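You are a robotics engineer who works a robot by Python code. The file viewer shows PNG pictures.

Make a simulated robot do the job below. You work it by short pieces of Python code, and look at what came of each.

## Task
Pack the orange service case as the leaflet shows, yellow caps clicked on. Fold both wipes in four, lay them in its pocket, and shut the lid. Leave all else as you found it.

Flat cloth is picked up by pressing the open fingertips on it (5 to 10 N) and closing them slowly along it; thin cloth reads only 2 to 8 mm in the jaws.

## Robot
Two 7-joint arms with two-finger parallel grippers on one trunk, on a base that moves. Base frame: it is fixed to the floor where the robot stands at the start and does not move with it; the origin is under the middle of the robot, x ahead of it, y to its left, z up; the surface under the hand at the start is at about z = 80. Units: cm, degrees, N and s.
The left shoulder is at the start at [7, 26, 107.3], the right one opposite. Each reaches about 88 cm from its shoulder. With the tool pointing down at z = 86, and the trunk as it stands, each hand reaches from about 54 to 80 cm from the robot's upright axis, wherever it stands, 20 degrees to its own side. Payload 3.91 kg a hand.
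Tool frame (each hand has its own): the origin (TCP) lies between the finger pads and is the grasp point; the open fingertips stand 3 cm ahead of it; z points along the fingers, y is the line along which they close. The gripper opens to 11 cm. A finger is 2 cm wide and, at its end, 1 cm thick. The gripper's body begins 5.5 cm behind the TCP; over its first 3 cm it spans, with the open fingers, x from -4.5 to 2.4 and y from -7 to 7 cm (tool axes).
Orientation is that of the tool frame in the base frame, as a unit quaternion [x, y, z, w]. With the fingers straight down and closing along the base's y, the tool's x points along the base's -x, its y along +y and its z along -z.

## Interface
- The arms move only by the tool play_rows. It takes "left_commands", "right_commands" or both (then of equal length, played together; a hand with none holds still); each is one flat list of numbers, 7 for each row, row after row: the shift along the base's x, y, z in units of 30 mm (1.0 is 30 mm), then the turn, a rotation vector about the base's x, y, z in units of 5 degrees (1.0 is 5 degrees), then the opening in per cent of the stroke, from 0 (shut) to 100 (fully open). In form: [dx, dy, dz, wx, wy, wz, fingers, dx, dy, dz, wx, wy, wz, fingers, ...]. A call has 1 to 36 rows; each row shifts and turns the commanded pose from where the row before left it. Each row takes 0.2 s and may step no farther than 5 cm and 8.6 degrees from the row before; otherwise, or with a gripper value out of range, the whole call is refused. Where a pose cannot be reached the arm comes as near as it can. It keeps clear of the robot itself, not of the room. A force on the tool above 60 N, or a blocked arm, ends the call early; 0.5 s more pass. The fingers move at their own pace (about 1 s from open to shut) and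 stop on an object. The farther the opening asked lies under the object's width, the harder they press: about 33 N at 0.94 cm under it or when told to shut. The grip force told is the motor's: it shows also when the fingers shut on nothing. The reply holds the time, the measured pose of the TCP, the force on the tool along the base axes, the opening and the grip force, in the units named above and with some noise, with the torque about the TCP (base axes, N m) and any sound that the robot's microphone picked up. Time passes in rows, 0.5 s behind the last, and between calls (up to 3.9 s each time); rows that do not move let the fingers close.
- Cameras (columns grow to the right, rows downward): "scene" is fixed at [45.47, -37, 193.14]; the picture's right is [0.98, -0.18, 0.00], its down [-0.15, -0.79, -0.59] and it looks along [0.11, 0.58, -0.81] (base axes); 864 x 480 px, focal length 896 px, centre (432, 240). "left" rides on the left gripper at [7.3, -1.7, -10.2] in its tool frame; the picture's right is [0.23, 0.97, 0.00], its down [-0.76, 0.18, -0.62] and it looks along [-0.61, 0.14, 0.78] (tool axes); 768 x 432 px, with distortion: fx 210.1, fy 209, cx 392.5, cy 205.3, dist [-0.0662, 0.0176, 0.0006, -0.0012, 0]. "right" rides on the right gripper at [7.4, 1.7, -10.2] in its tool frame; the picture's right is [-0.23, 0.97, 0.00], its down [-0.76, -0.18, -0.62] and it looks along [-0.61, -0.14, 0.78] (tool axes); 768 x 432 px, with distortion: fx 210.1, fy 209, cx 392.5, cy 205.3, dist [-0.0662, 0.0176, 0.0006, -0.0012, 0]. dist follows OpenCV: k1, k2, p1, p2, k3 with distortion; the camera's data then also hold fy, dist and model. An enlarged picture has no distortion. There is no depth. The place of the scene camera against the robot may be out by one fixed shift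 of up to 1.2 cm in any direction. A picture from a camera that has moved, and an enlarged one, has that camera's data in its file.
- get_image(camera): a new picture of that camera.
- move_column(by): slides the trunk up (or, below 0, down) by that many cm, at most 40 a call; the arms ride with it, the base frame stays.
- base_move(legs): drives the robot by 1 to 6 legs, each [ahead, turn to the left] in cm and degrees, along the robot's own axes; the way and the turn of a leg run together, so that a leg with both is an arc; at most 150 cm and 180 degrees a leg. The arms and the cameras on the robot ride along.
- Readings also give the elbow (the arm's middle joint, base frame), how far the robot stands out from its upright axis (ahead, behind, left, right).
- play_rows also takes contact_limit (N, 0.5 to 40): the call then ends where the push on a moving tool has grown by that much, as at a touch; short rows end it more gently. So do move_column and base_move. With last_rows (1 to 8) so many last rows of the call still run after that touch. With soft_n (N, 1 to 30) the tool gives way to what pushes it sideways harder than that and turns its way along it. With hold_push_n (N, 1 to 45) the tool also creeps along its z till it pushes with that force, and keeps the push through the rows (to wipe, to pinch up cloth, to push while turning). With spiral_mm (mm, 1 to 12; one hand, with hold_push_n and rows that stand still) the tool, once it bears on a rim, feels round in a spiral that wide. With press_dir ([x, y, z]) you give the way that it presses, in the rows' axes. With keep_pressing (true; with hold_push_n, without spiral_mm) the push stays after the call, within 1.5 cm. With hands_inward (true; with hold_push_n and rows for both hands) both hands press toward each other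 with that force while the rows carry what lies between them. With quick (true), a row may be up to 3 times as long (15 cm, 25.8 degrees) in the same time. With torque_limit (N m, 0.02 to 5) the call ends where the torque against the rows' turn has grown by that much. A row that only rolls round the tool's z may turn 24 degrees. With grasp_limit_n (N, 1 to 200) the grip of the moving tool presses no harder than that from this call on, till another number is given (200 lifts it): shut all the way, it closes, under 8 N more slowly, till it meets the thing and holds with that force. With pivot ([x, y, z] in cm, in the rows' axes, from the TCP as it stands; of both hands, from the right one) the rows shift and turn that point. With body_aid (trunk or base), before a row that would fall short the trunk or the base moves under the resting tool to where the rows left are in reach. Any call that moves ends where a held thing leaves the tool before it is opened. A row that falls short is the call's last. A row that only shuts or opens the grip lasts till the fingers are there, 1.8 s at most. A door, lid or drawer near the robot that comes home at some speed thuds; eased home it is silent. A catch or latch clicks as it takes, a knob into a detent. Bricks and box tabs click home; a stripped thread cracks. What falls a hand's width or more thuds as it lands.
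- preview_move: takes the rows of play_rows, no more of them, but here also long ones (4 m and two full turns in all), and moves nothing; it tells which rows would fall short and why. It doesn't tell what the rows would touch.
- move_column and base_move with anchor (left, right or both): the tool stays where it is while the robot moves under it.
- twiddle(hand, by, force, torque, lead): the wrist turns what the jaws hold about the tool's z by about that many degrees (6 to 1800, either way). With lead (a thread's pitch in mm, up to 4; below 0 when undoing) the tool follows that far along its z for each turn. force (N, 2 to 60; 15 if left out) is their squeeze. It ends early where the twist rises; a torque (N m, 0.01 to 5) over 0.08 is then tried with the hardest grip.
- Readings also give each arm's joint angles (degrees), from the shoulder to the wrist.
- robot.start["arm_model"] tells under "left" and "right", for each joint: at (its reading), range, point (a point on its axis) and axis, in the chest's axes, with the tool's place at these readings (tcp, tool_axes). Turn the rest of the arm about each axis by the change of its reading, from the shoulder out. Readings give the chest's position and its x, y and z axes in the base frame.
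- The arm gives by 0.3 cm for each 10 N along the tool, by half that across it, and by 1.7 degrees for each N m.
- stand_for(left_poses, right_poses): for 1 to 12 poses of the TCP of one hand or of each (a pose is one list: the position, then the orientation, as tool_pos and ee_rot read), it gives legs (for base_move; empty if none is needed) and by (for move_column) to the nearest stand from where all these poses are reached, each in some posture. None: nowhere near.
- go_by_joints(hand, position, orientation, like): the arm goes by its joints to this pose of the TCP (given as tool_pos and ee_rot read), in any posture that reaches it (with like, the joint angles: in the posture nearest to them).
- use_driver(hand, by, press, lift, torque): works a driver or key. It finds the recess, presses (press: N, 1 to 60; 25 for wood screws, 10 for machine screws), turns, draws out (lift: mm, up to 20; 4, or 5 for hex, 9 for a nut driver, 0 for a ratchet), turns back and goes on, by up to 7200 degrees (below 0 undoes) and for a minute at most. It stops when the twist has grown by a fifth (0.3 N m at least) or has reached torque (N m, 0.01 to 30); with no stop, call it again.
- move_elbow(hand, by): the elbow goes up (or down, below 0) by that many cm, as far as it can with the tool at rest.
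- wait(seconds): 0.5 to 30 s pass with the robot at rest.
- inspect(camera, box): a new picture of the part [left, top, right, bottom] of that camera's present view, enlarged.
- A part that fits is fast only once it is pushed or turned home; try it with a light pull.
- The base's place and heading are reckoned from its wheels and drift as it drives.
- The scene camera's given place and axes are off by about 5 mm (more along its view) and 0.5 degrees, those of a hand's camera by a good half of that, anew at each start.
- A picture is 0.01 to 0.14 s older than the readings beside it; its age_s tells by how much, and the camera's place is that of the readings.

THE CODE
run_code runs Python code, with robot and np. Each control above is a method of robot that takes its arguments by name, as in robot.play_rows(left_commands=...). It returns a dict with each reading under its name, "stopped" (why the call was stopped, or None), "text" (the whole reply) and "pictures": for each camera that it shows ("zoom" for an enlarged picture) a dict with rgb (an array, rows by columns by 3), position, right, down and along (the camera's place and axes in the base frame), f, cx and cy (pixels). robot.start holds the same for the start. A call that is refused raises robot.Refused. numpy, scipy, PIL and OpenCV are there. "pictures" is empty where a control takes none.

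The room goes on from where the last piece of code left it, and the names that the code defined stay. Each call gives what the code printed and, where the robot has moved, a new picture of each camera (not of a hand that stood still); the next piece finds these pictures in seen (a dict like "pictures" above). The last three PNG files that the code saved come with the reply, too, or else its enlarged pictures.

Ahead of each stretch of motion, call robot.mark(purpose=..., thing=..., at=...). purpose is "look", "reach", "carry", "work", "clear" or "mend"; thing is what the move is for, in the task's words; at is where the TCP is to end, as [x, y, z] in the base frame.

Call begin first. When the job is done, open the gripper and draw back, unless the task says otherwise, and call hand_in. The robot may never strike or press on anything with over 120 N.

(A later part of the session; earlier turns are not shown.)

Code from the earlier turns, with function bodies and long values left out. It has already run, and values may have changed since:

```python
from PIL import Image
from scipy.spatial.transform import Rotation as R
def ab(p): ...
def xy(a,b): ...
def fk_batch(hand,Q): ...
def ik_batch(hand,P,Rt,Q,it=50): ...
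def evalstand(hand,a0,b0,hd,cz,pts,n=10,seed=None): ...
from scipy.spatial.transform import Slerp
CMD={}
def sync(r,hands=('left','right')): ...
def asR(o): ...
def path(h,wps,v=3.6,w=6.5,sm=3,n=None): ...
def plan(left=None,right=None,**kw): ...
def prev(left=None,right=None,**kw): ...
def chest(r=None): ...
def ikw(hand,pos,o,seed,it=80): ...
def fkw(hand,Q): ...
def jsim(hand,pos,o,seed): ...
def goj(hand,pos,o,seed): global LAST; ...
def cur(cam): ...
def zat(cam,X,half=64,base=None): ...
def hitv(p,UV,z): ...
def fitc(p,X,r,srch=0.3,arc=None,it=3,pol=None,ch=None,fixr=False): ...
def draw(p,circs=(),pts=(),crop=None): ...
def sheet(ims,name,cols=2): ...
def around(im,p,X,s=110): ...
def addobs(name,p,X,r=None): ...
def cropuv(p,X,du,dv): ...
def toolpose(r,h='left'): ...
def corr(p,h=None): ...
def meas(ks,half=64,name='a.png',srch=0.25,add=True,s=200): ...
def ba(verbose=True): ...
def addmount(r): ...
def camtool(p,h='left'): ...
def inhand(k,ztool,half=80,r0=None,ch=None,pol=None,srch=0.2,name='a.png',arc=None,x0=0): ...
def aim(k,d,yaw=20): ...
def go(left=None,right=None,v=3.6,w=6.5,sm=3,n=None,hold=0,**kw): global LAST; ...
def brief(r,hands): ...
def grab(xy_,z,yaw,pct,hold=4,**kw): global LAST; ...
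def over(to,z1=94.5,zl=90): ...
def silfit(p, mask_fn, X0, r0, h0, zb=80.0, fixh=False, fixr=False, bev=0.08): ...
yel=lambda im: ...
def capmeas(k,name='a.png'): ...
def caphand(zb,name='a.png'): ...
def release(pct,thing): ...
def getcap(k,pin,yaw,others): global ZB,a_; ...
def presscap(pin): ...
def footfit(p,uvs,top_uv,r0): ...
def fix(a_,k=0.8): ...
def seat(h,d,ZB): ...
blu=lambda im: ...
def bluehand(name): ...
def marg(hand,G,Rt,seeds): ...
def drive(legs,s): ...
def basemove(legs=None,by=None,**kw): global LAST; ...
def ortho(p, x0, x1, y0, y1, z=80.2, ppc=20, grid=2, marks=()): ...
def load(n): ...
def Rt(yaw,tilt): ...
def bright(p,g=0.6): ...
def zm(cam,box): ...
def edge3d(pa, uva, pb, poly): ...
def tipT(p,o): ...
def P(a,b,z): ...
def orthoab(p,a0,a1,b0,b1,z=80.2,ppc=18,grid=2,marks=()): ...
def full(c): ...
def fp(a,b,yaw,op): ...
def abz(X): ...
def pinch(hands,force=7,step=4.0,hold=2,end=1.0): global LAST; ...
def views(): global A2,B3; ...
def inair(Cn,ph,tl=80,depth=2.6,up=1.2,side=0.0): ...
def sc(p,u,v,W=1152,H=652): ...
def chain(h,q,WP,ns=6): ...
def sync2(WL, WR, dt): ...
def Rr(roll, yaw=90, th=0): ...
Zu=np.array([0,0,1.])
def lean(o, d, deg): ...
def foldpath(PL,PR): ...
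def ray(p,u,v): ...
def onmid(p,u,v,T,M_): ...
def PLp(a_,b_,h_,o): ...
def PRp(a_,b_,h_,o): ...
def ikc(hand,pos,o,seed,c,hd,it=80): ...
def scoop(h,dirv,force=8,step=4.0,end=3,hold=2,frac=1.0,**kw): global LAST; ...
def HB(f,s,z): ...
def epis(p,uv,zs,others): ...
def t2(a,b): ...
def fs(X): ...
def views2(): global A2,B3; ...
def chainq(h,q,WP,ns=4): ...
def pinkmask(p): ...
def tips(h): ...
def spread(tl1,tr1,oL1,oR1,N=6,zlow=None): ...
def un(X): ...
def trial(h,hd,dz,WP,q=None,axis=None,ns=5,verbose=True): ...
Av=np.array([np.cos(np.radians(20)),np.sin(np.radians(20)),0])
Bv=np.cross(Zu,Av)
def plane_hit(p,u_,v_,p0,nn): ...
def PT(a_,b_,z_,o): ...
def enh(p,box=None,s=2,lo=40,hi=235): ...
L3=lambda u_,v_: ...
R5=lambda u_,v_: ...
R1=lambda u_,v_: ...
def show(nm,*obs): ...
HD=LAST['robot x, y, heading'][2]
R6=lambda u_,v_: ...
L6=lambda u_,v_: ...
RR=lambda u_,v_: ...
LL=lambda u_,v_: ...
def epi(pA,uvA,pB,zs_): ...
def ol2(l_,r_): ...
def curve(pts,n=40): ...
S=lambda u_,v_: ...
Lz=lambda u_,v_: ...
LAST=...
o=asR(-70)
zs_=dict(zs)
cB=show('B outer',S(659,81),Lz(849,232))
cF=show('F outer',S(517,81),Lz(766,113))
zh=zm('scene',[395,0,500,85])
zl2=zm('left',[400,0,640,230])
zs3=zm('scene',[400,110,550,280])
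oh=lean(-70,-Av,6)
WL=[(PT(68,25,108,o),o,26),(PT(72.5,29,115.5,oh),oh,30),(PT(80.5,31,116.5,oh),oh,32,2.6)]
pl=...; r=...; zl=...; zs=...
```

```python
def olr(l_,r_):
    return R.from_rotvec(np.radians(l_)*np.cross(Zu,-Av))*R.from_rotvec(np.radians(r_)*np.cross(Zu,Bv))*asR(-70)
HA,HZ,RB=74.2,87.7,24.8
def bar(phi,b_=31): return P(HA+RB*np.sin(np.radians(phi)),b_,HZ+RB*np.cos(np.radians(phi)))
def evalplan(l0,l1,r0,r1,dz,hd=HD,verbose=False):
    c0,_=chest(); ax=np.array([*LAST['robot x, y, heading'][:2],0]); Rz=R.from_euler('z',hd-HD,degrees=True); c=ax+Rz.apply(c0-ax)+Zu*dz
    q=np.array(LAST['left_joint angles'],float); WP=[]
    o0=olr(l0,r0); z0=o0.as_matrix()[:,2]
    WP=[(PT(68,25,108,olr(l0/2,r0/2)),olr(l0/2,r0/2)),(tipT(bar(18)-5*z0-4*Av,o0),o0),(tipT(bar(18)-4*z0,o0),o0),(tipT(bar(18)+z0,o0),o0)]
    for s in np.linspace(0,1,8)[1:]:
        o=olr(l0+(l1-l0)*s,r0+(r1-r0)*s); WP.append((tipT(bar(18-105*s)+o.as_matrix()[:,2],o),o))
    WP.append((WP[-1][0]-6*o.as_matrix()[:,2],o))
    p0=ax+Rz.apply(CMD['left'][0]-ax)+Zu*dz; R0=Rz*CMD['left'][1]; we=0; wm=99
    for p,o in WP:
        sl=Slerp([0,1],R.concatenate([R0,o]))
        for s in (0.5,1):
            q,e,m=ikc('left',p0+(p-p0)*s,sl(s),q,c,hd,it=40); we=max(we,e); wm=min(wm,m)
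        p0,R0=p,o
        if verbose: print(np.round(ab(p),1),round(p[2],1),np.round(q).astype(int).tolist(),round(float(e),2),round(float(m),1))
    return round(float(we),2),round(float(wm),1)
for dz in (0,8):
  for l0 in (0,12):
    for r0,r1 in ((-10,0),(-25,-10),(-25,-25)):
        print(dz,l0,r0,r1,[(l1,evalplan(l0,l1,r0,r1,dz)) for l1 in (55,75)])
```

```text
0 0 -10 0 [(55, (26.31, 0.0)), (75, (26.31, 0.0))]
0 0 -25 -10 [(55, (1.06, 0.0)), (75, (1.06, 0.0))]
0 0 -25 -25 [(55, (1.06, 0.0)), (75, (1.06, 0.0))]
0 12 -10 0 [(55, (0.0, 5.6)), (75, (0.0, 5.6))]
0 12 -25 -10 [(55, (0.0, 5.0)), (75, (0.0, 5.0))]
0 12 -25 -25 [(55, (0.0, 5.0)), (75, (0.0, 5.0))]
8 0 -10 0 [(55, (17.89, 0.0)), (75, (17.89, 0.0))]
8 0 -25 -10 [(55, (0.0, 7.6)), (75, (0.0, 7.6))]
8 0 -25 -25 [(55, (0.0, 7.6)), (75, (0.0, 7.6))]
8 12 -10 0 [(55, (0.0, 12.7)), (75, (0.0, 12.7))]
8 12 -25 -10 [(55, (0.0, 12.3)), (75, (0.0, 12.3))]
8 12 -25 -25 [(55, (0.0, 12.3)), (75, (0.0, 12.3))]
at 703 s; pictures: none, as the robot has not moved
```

```python
print(evalplan(12,70,-18,-10,0,verbose=True))
def lidplan(l0,l1,r0,r1,b_=31,dep=1.0):
    W=[]
    for s in np.linspace(0,1,11)[1:]:
        o=olr(l0+(l1-l0)*s,r0+(r1-r0)*s); W.append((tipT(bar(18-105*s,b_)+dep*o.as_matrix()[:,2],o),o))
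    return W
oh=olr(12,-18); zh_=oh.as_matrix()[:,2]
WL=[(PT(68,25,108,olr(8,-10)),olr(8,-10),26),(tipT(bar(18)-4.5*zh_-6*Av,oh),oh,28),(tipT(bar(18)-4*zh_,oh),oh,30,2.6)]
r=prev(left=WL+[(tipT(bar(18)+zh_,oh),oh)]+lidplan(12,70,-18,-10),v=5,w=8.4,sm=1)
```

```text
[67.7 24.5] 110.9 [128, 68, -134, 85, -79, 4, 7] 0.0 5.3
[76.3 28.5] 118.7 [126, 55, -132, 64, -76, 5, 0] 0.0 7.9
[80.5 28.8] 117.8 [118, 48, -129, 49, -74, 9, -5] 0.0 10.2
[81.5 30.4] 113.1 [109, 47, -125, 41, -70, 9, -8] 0.0 14.0
[74.8 30.4] 114.3 [120, 67, -122, 72, -69, -4, 0] 0.0 14.7
[68.1 30.5] 113.6 [121, 85, -112, 89, -70, -12, -1] 0.0 13.8
[61.8 30.5] 111.3 [101, 101, -94, 101, -59, -12, -5] 0.0 25.2
[56.2 30.5] 107.5 [91, 112, -101, 107, -34, -7, -11] 0.0 34.6
[51.8 30.6] 102.4 [83, 116, -117, 105, -3, 1, -16] 0.0 29.9
[48.9 30.6] 96.3 [45, 99, -127, 93, 54, 1, -2] 0.0 20.2
[47.6 30.7] 89.7 [-16, 80, -78, 71, 74, 1, 6] 0.0 10.3
[42.  29.6] 91.7 [-50, 79, -46, 75, 78, 4, 3] 0.0 6.1
(0.0, 5.3)
{'left': 18} every row is in reach
at 703 s; pictures: scene
```

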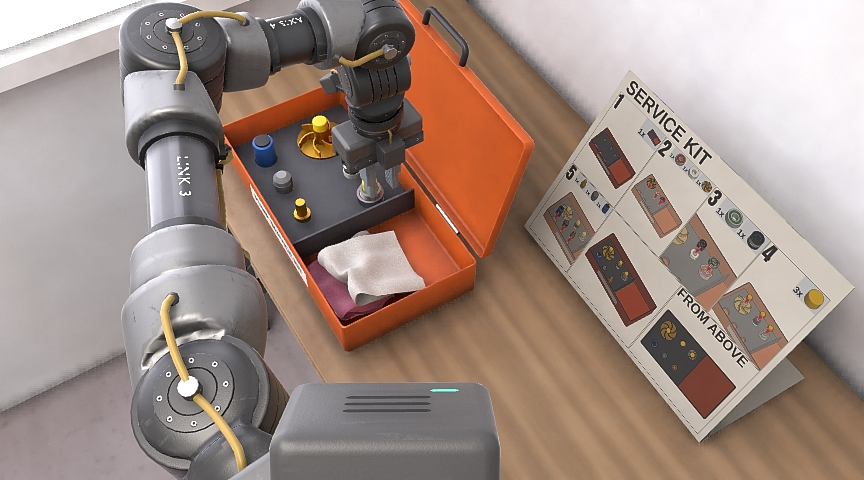

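```python
zs3_=dict(zs3); zs3_['position']=np.array(zs3['position'])+0.6*Av-0.3*Bv
h1=show('hinge1',(zs3_,324,268),(zl2,281,283)); h2=show('hinge2',(zs3_,385,345),(zl2,246,359))
r=prev(left=WL)
if 'every row' in r['text']:
    robot.mark(purpose='reach',thing='lid',at=[float(x) for x in WL[-1][0]])
    r=go(left=WL)
    pl=full('left'); ps=full('scene')
    zl=zm('left',[290,40,520,240]); enh(zl,None,1.5,10,220).save('z1.png')
    zs=zm('scene',[210,70,490,360]); bright(zs,1).save('z0.png')
```

```text
hinge1 [74.1 21.1] 87.9 [0.1 0.1]
hinge2 [74.3 15.3] 87.7 [0.08 0.08]
{'left': 11} every row is in reach
left pos [65.71, 54.63, 117.63] yaw -70.0 z [0.085, 0.362, -0.928] F [0.5, -1.1, 0.2] M [0.12, 0.07, 0.04] open 3.17 grip 0.1 q [116, 49, -123, 48, -76, 5, -7]
t 705.6 []
at 706 s; pictures: scene, left, z1.png, z0.png
```

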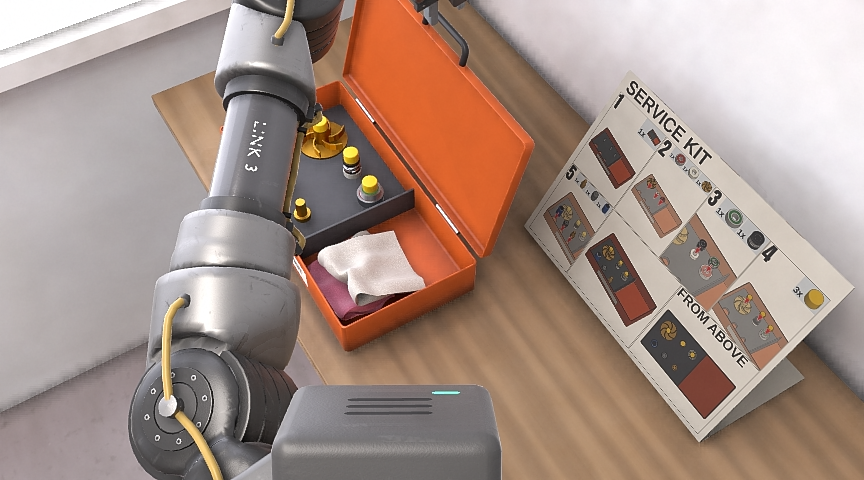

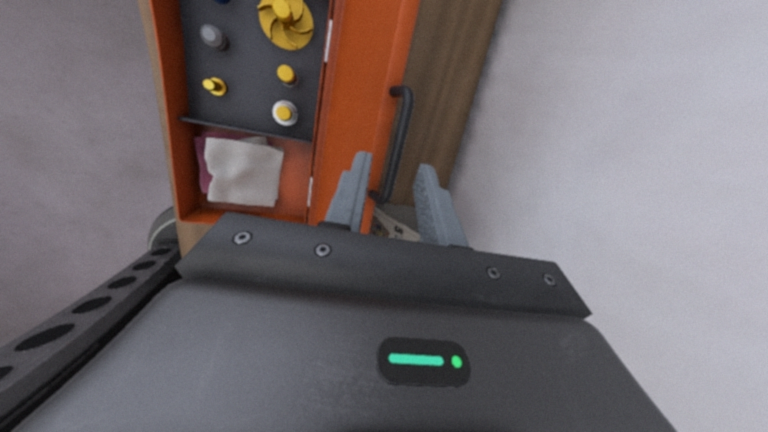

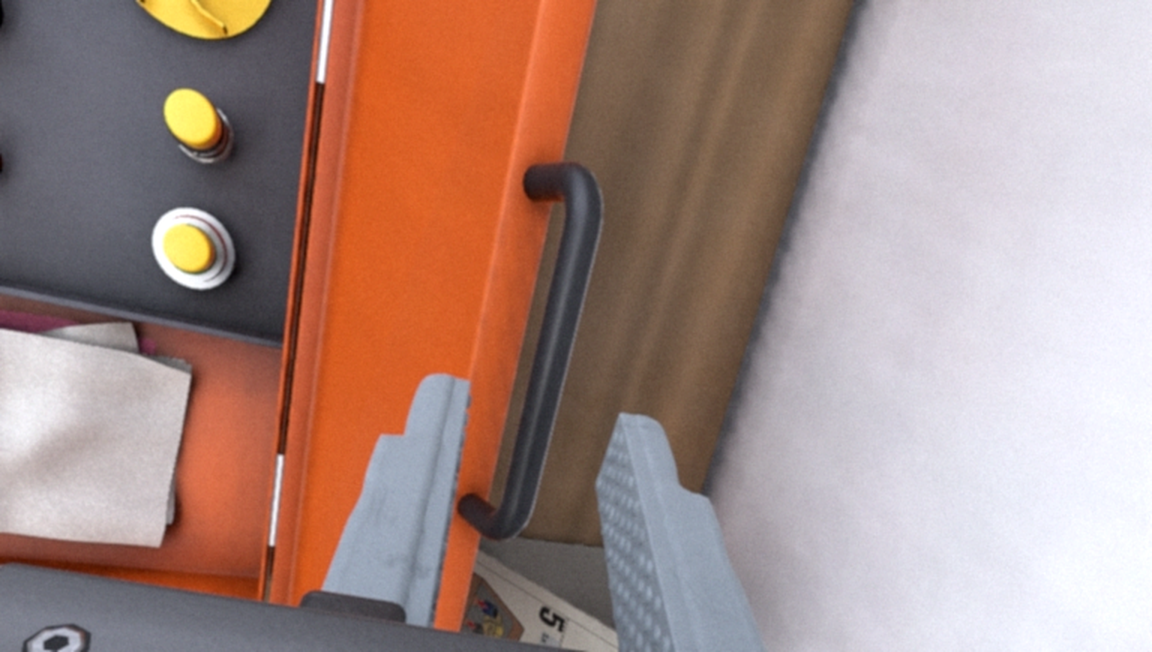

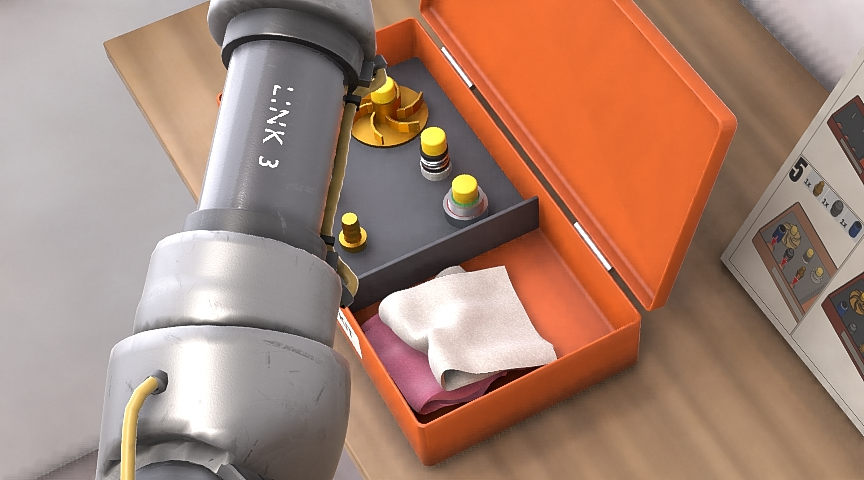

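```python
zh2=dict(zh); zh2['position']=np.array(zh['position'])+0.6*Av-0.3*Bv
Lq=lambda u_,v_:(zl,u_/1.5,v_/1.5)
b1=show('bar far',(zh2,350,62),Lq(583,205)); b2=show('bar near',(zh2,520,245),Lq(516,505))
show('leg far',(zh2,308,130),Lq(537,183)); show('leg near',(zh2,516,366),Lq(469,508))
zc=zm('left',[165,0,345,215]); enh(zc,None,1.5,10,220).save('z1.png')
zf=zm('scene',[620,280,760,440]); bright(zf,1).save('z0.png')
```

```text
bar far [82.  35.2] 111.2 [0.3 0.3]
bar near [81.8 27.1] 111.5 [0.25 0.25]
leg far [81.2 35.8] 108.9 [0.37 0.37]
leg near [81.1 26. ] 108.8 [0.27 0.27]
at 706 s; pictures: z1.png, z0.png
```

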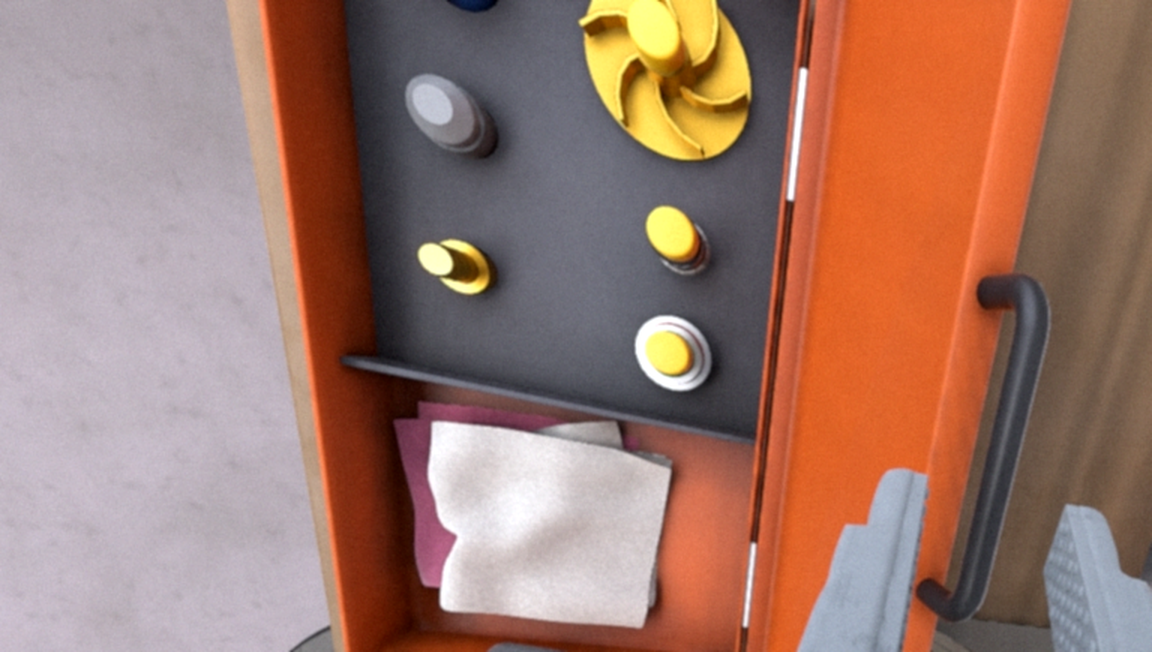

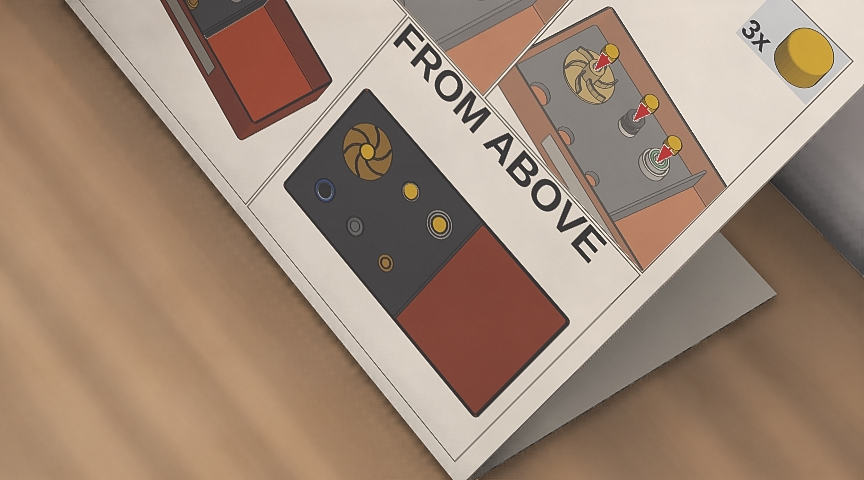

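```python
HA,HZ,RB=74.2,87.8,24.78
W1=[(tipT(bar(18.1)-1.5*zh_,oh),oh,19,1.4),(tipT(bar(18.1)+1.1*zh_,oh),oh,14,1.0)]
def lidpose(phi,dep=1.1):
    s=(18.1-phi)/106.2; o=olr(12+42*s,-18+6*s); return tipT(bar(phi)+dep*o.as_matrix()[:,2],o),o
W2=[(*lidpose(ph),14,v_) for ph,v_ in [(14,1.0),(8,1.6)]+[(x,2.2) for x in range(0,-65,-8)]+[(-70,1.8),(-76,1.4),(-81,1.0)]]
r=prev(left=W1+W2,v=4,sm=1)
if 'every row' in r['text']:
    robot.mark(purpose='reach',thing='lid',at=[float(x) for x in W1[-1][0]])
    r=go(left=W1,sm=2)
    zl=zm('left',[320,80,480,240]); enh(zl,None,1.3,10,220).save('z1.png')
```

```text
{'left': 28} every row is in reach
left pos [66.23, 56.44, 113.03] yaw -69.9 z [0.083, 0.359, -0.93] F [1.6, -1.1, 1.9] M [0.14, 0.03, 0.0] open 1.58 grip 0.2 q [109, 48, -124, 41, -71, 8, -9]
t 707.2 []
at 707 s; pictures: scene, left, z1.png
```

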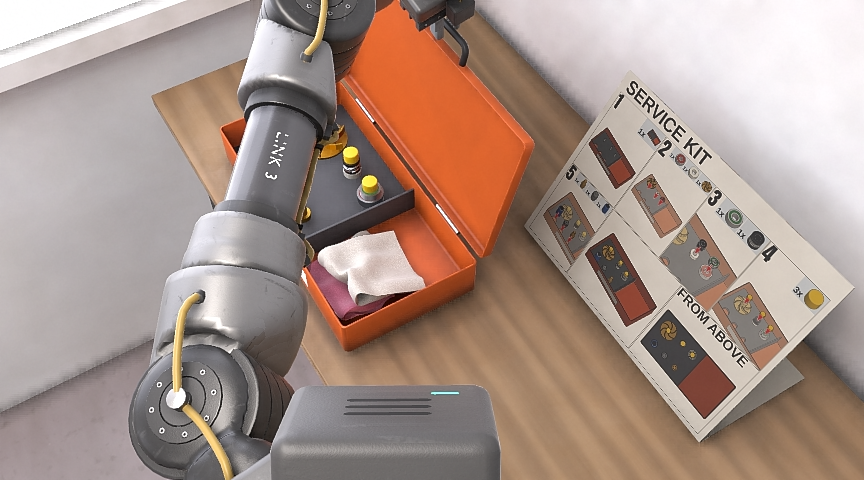

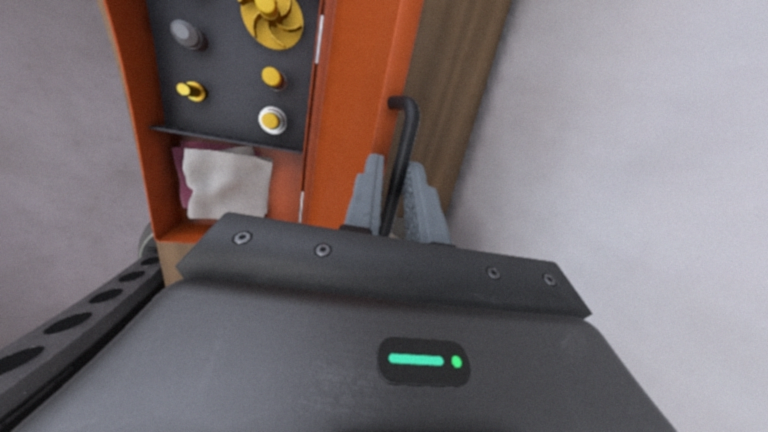

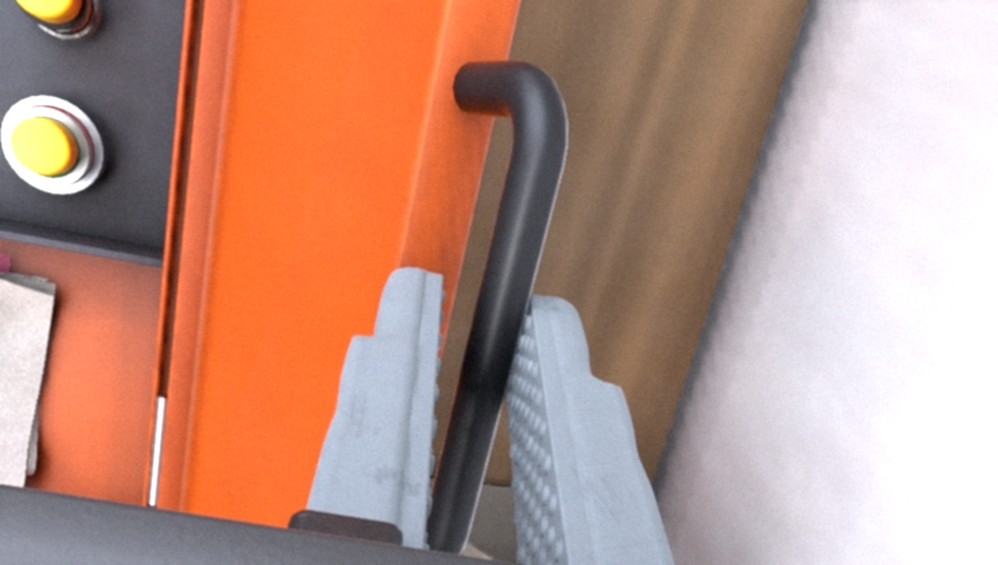

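```python
robot.mark(purpose='work',thing='lid',at=[float(x) for x in lidpose(-88.3)[0]])
r=go(left=W2,sm=2)
zl=zm('left',[260,40,560,260]); enh(zl,None,1.3,10,220).save('z1.png')
zs=zm('scene',[200,70,500,370]); bright(zs,1).save('z0.png')
```

```text
left pos [34.82, 45.26, 92.62] yaw -69.8 z [0.641, 0.466, -0.61] F [-0.3, -1.2, -1.3] M [0.04, 0.14, 0.12] open 1.62 grip 0.6 q [134, 137, -127, 94, -42, -3, -48]
t 712.6 []
at 713 s; pictures: scene, left, z1.png, z0.png
```

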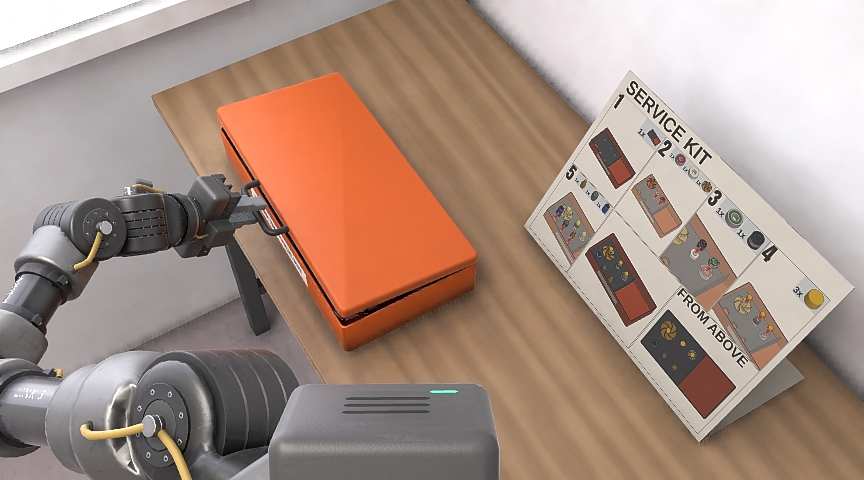

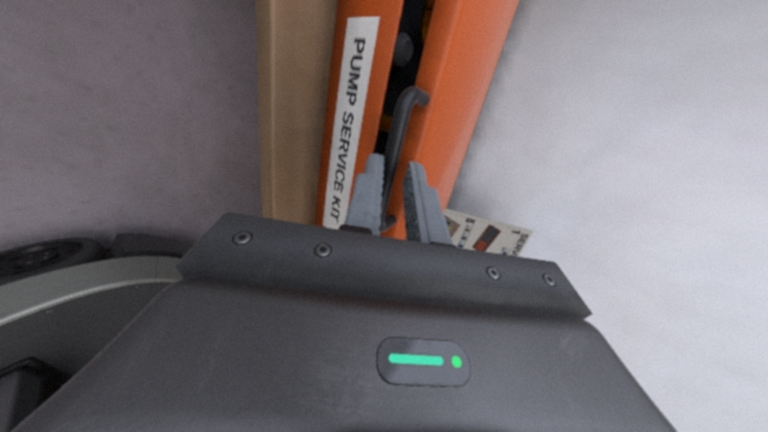

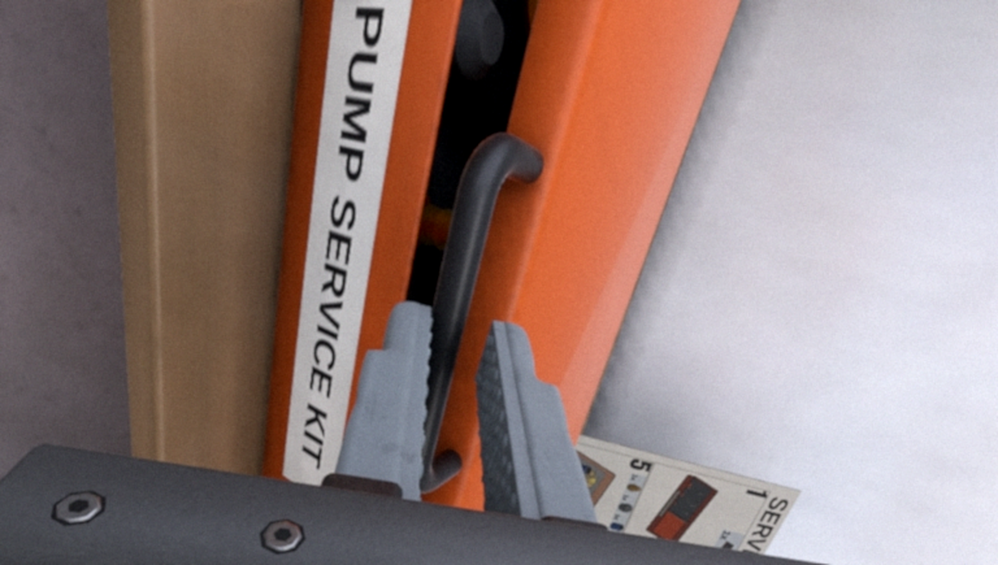

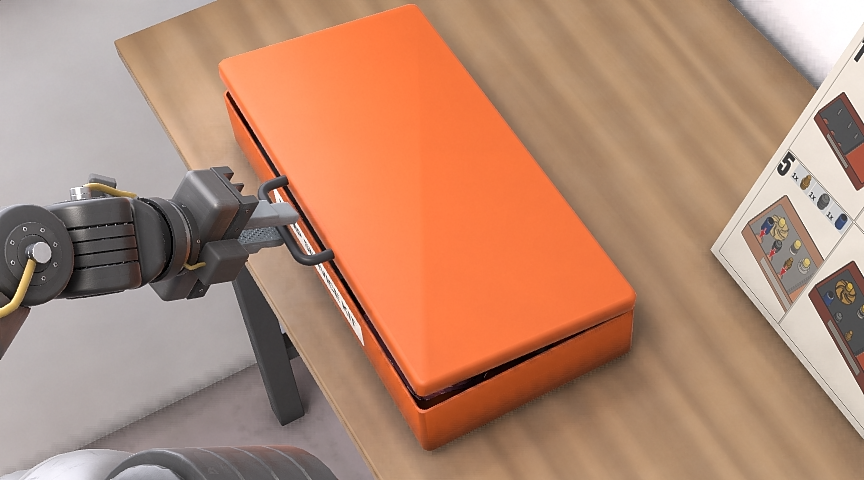

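```python
W3=[(*lidpose(-86),14,0.5),(*lidpose(-91),14,0.3)]
r=prev(left=W3,sm=1)
if 'every row' in r['text']:
    r=go(left=W3,sm=1,contact_limit=6)
    print(r['text'])
    zl=zm('left',[260,40,560,260]); enh(zl,None,1.3,10,220).save('z1.png')
    zs=zm('scene',[200,70,500,370]); bright(zs,1).save('z0.png')
```

```text
{'left': 12} every row is in reach
left pos [34.63, 45.23, 88.81] yaw -70.2 z [0.685, 0.471, -0.556] F [2.7, -0.1, 1.4] M [0.05, 0.04, 0.14] open 1.62 grip 1.1 q [138, 140, -132, 87, -37, 4, -55]
t 715.7 ['heard: click', "stopped in row 12 (left hand): the force on the tool changed by as much as was asked; the commanded pose now lies on the row's line, as far along as the tool got"]
clock: 715.7
left_tool_pos: [34.63, 45.23, 88.81]
left_ee_rot: [0.466, 0.749, 0.432, 0.189]
left_wrist_force: [2.7, -0.1, 1.4]
left_moment: [0.05, 0.04, 0.14]
left_opening: 1.62
left_grasp_force: 1.1
left_joint angles: [138.1, 139.7, -132.4, 86.6, -37.2, 4.1, -54.7]
left_elbow: [8.7, 11.0, 108.7]
right_tool_pos: [92.05, -36.54, 91.7]
right_ee_rot: [0.519, 0.743, 0.241, -0.346]
right_wrist_force: [-1.1, -0.4, 0.7]
right_moment: [-0.03, -0.11, -0.09]
right_opening: 2.15
right_grasp_force: 0.0
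right_joint angles: [79.1, 60.6, -121.3, 104.4, -15.1, 20.7, -131.9]
right_elbow: [90.0, -71.8, 124.9]
left joints allow a turn about the tool's z of: [130.0, -230.0]
trunk travel left (down, up): [-81.5, 12.5]
robot x, y, heading: [40.34, -31.98, 26.1]
stands out: [50.0, 28.0, 80.0, 66.0]
chest position: [40.31, -31.78, 130.45]
chest axes: [[0.8992, 0.4375, -0.0002], [-0.4375, 0.8992, 0.0002], [0.0003, -0.0001, 1.0]]
heard: click
stopped in row 12 (left hand): the force on the tool changed by as much as was asked; the commanded pose now lies on the row's line, as far along as the tool got
at 716 s; pictures: scene, left, z1.png, z0.png
```

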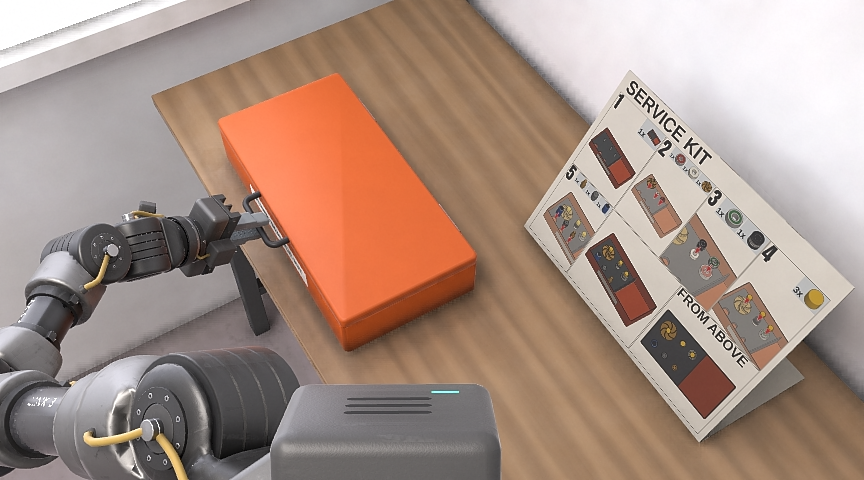

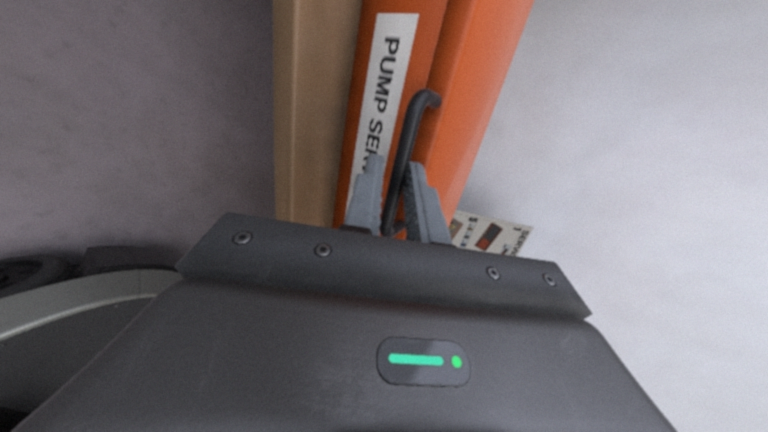

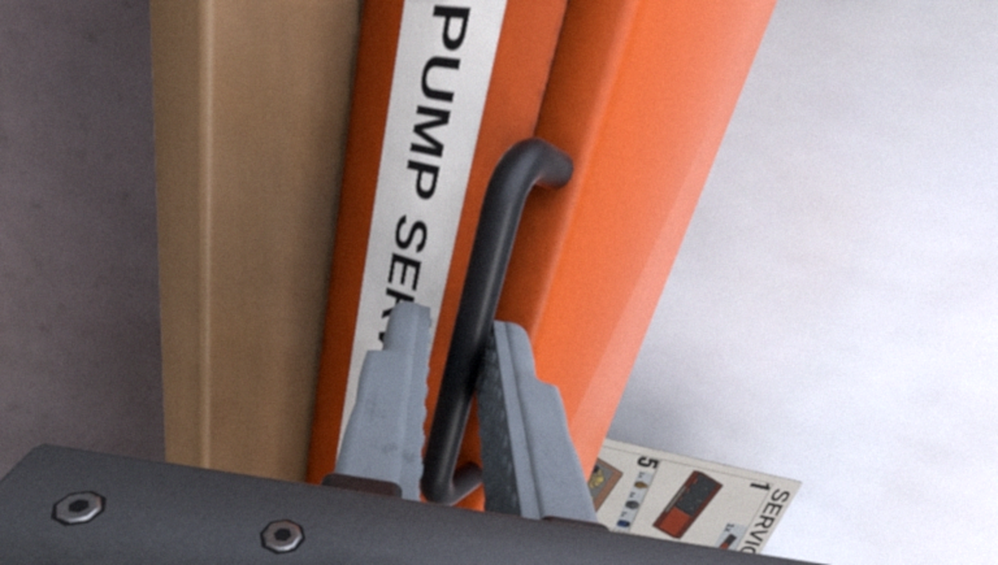

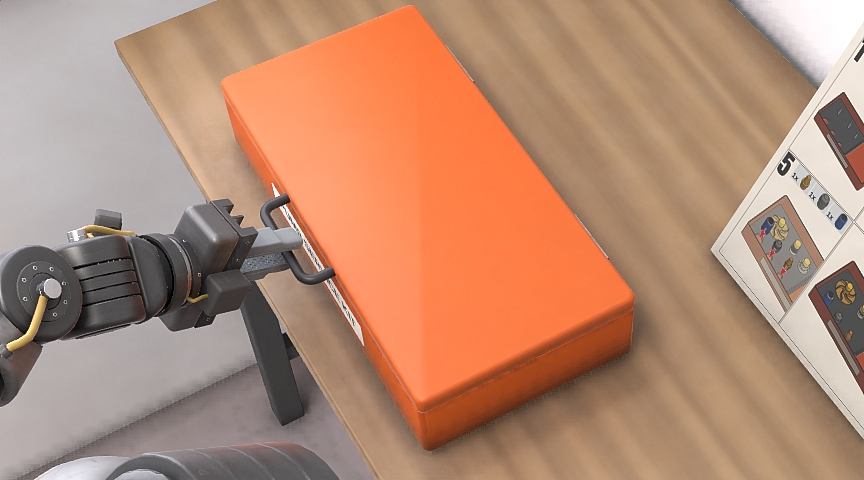

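```python
o=CMD['left'][1]; T=o.as_matrix(); p0=CMD['left'][0]; yv=T[:,1]*np.sign(T[2,1])
WL=[(p0+0.25*yv,o,18,0.3),(p0+0.3*yv-3.5*T[:,2],o,24,1.2),(p0-7*T[:,2]+[0,0,5]-3*Bv,olr(45,-12),60,2.2),(P(47,22,105),olr(30,-8),85,2.6)]
WR=[(CMD['right'][0]+[0,0,9]-4*Av,None,85)]
r=prev(left=WL,right=WR,w=5)
if 'every row' in r['text']:
    robot.mark(purpose='clear',thing='lid',at=[float(x) for x in WL[-1][0]])
    r=go(left=WL,right=WR,w=5)
    zs=zm('scene',[200,60,500,370]); bright(zs,1).save('z0.png')
    pl=full('left'); bright(pl,0.8).save('l0.png'); pr=full('right'); bright(pr,0.8).save('r0.png')
```

```text
{'left': 14, 'right': 14} every row is in reach
left pos [36.6, 36.79, 104.89] yaw -69.6 z [0.418, 0.303, -0.857] F [0.6, -0.7, 0.2] M [0.06, 0.1, 0.06] open 9.44 grip 0.0 q [107, 123, -100, 123, -67, -11, -6]
right pos [88.35, -37.87, 100.71] yaw -70.0 z [-0.261, 0.717, -0.647] F [-1.1, -0.4, 0.5] M [-0.03, -0.11, -0.1] open 9.44 grip 0.1 q [90, 71, -118, 121, -26, 16, -126]
t 719.3 []
at 719 s; pictures: scene, right, left, z0.png, l0.png, r0.png
```

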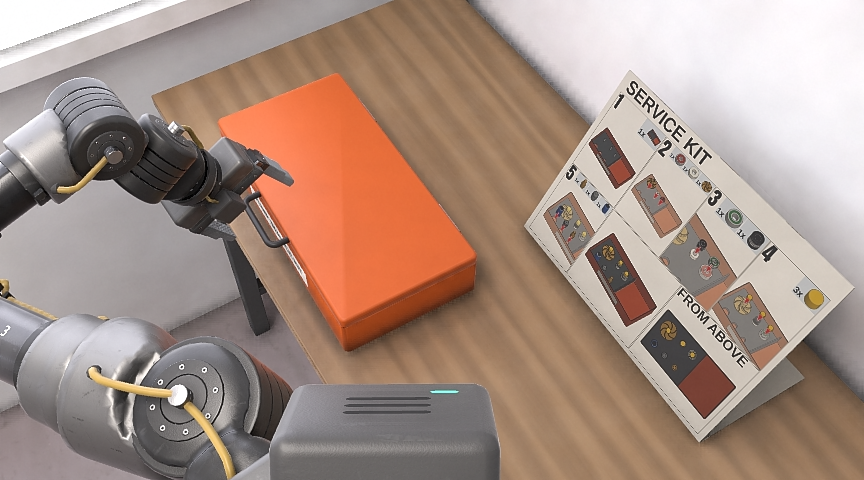

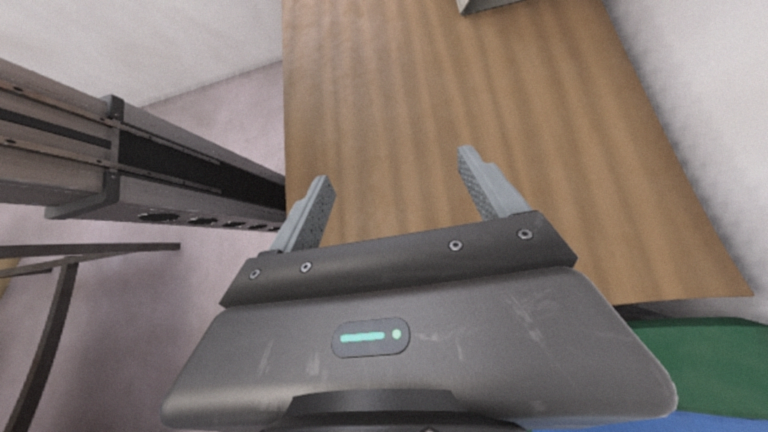

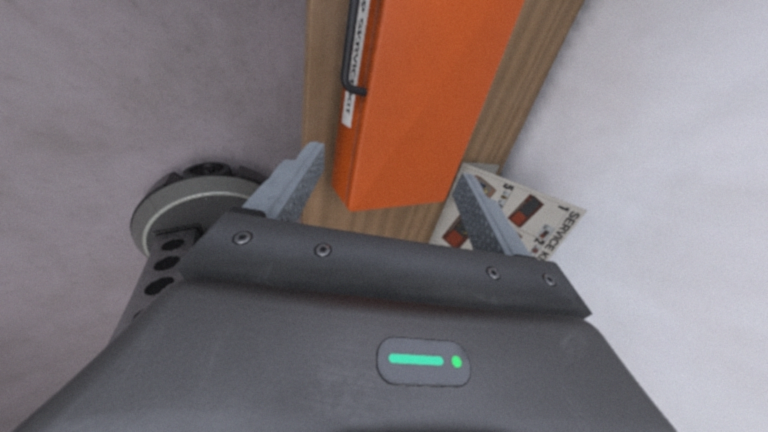

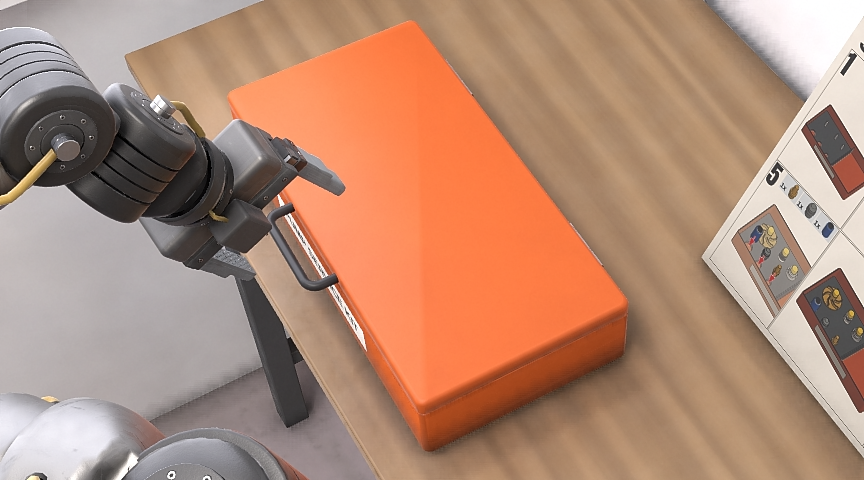

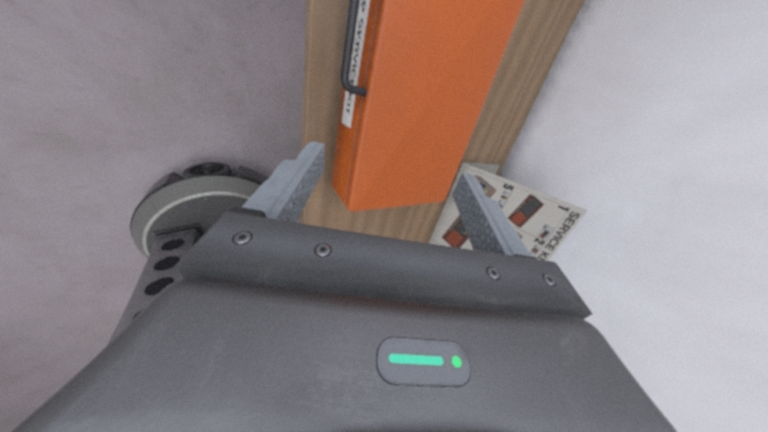

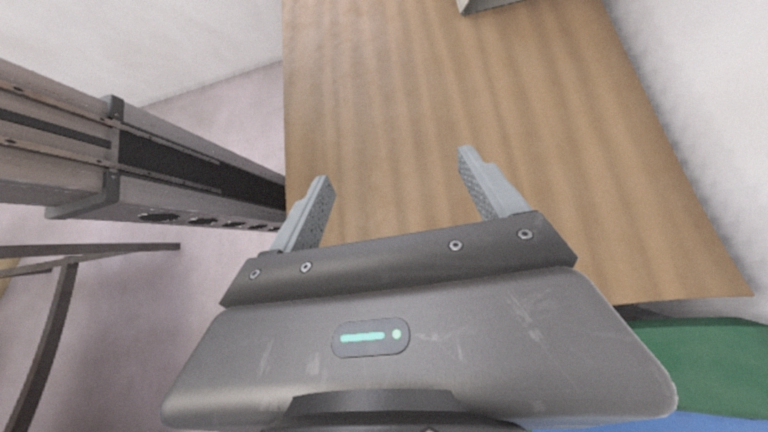

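```python
a=Image.fromarray(np.array(robot.start['pictures']['scene']['rgb']).astype('uint8')); b=Image.fromarray(full('scene')['rgb'])
sheet([a,Image.blend(a,b,0.5)],'c0.png',1)
zz=zm('scene',[290,240,490,360]); bright(zz,0.9).save('z0.png')
```

```text
at 719 s; pictures: c0.png, z0.png
```

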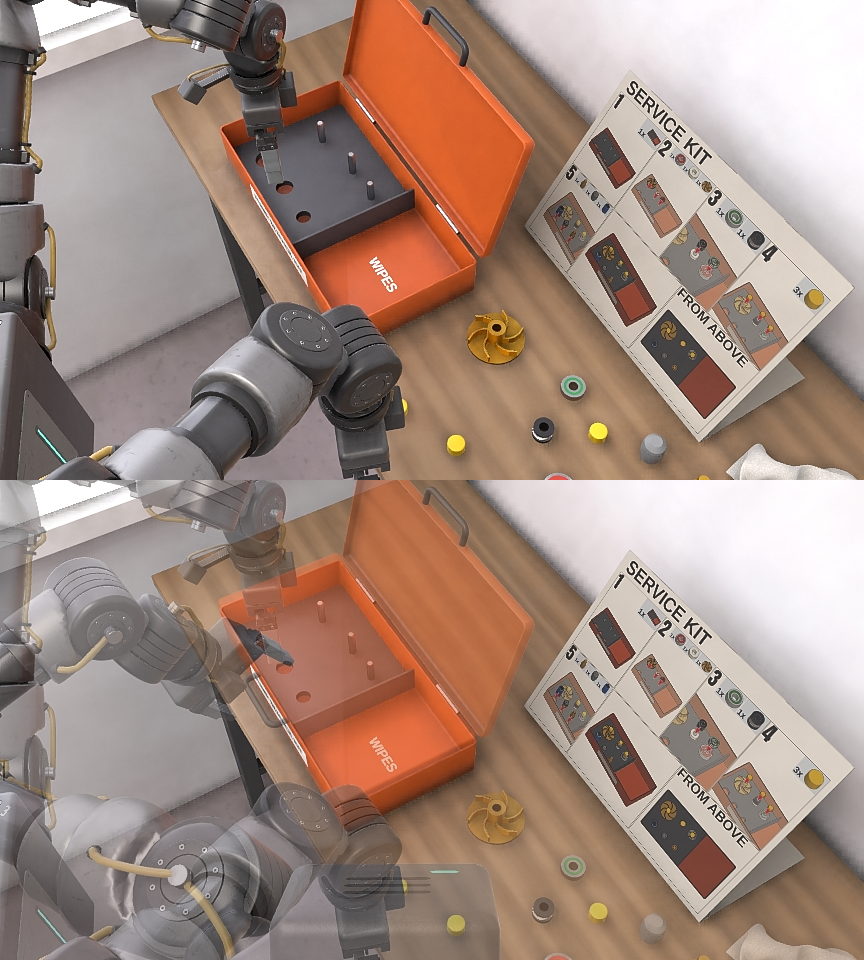

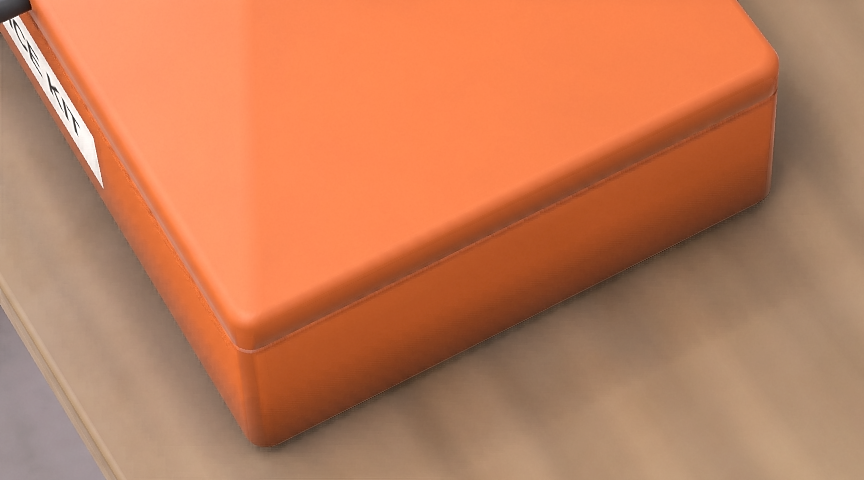

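Request:
hand_in()

```text
Handed in.
```

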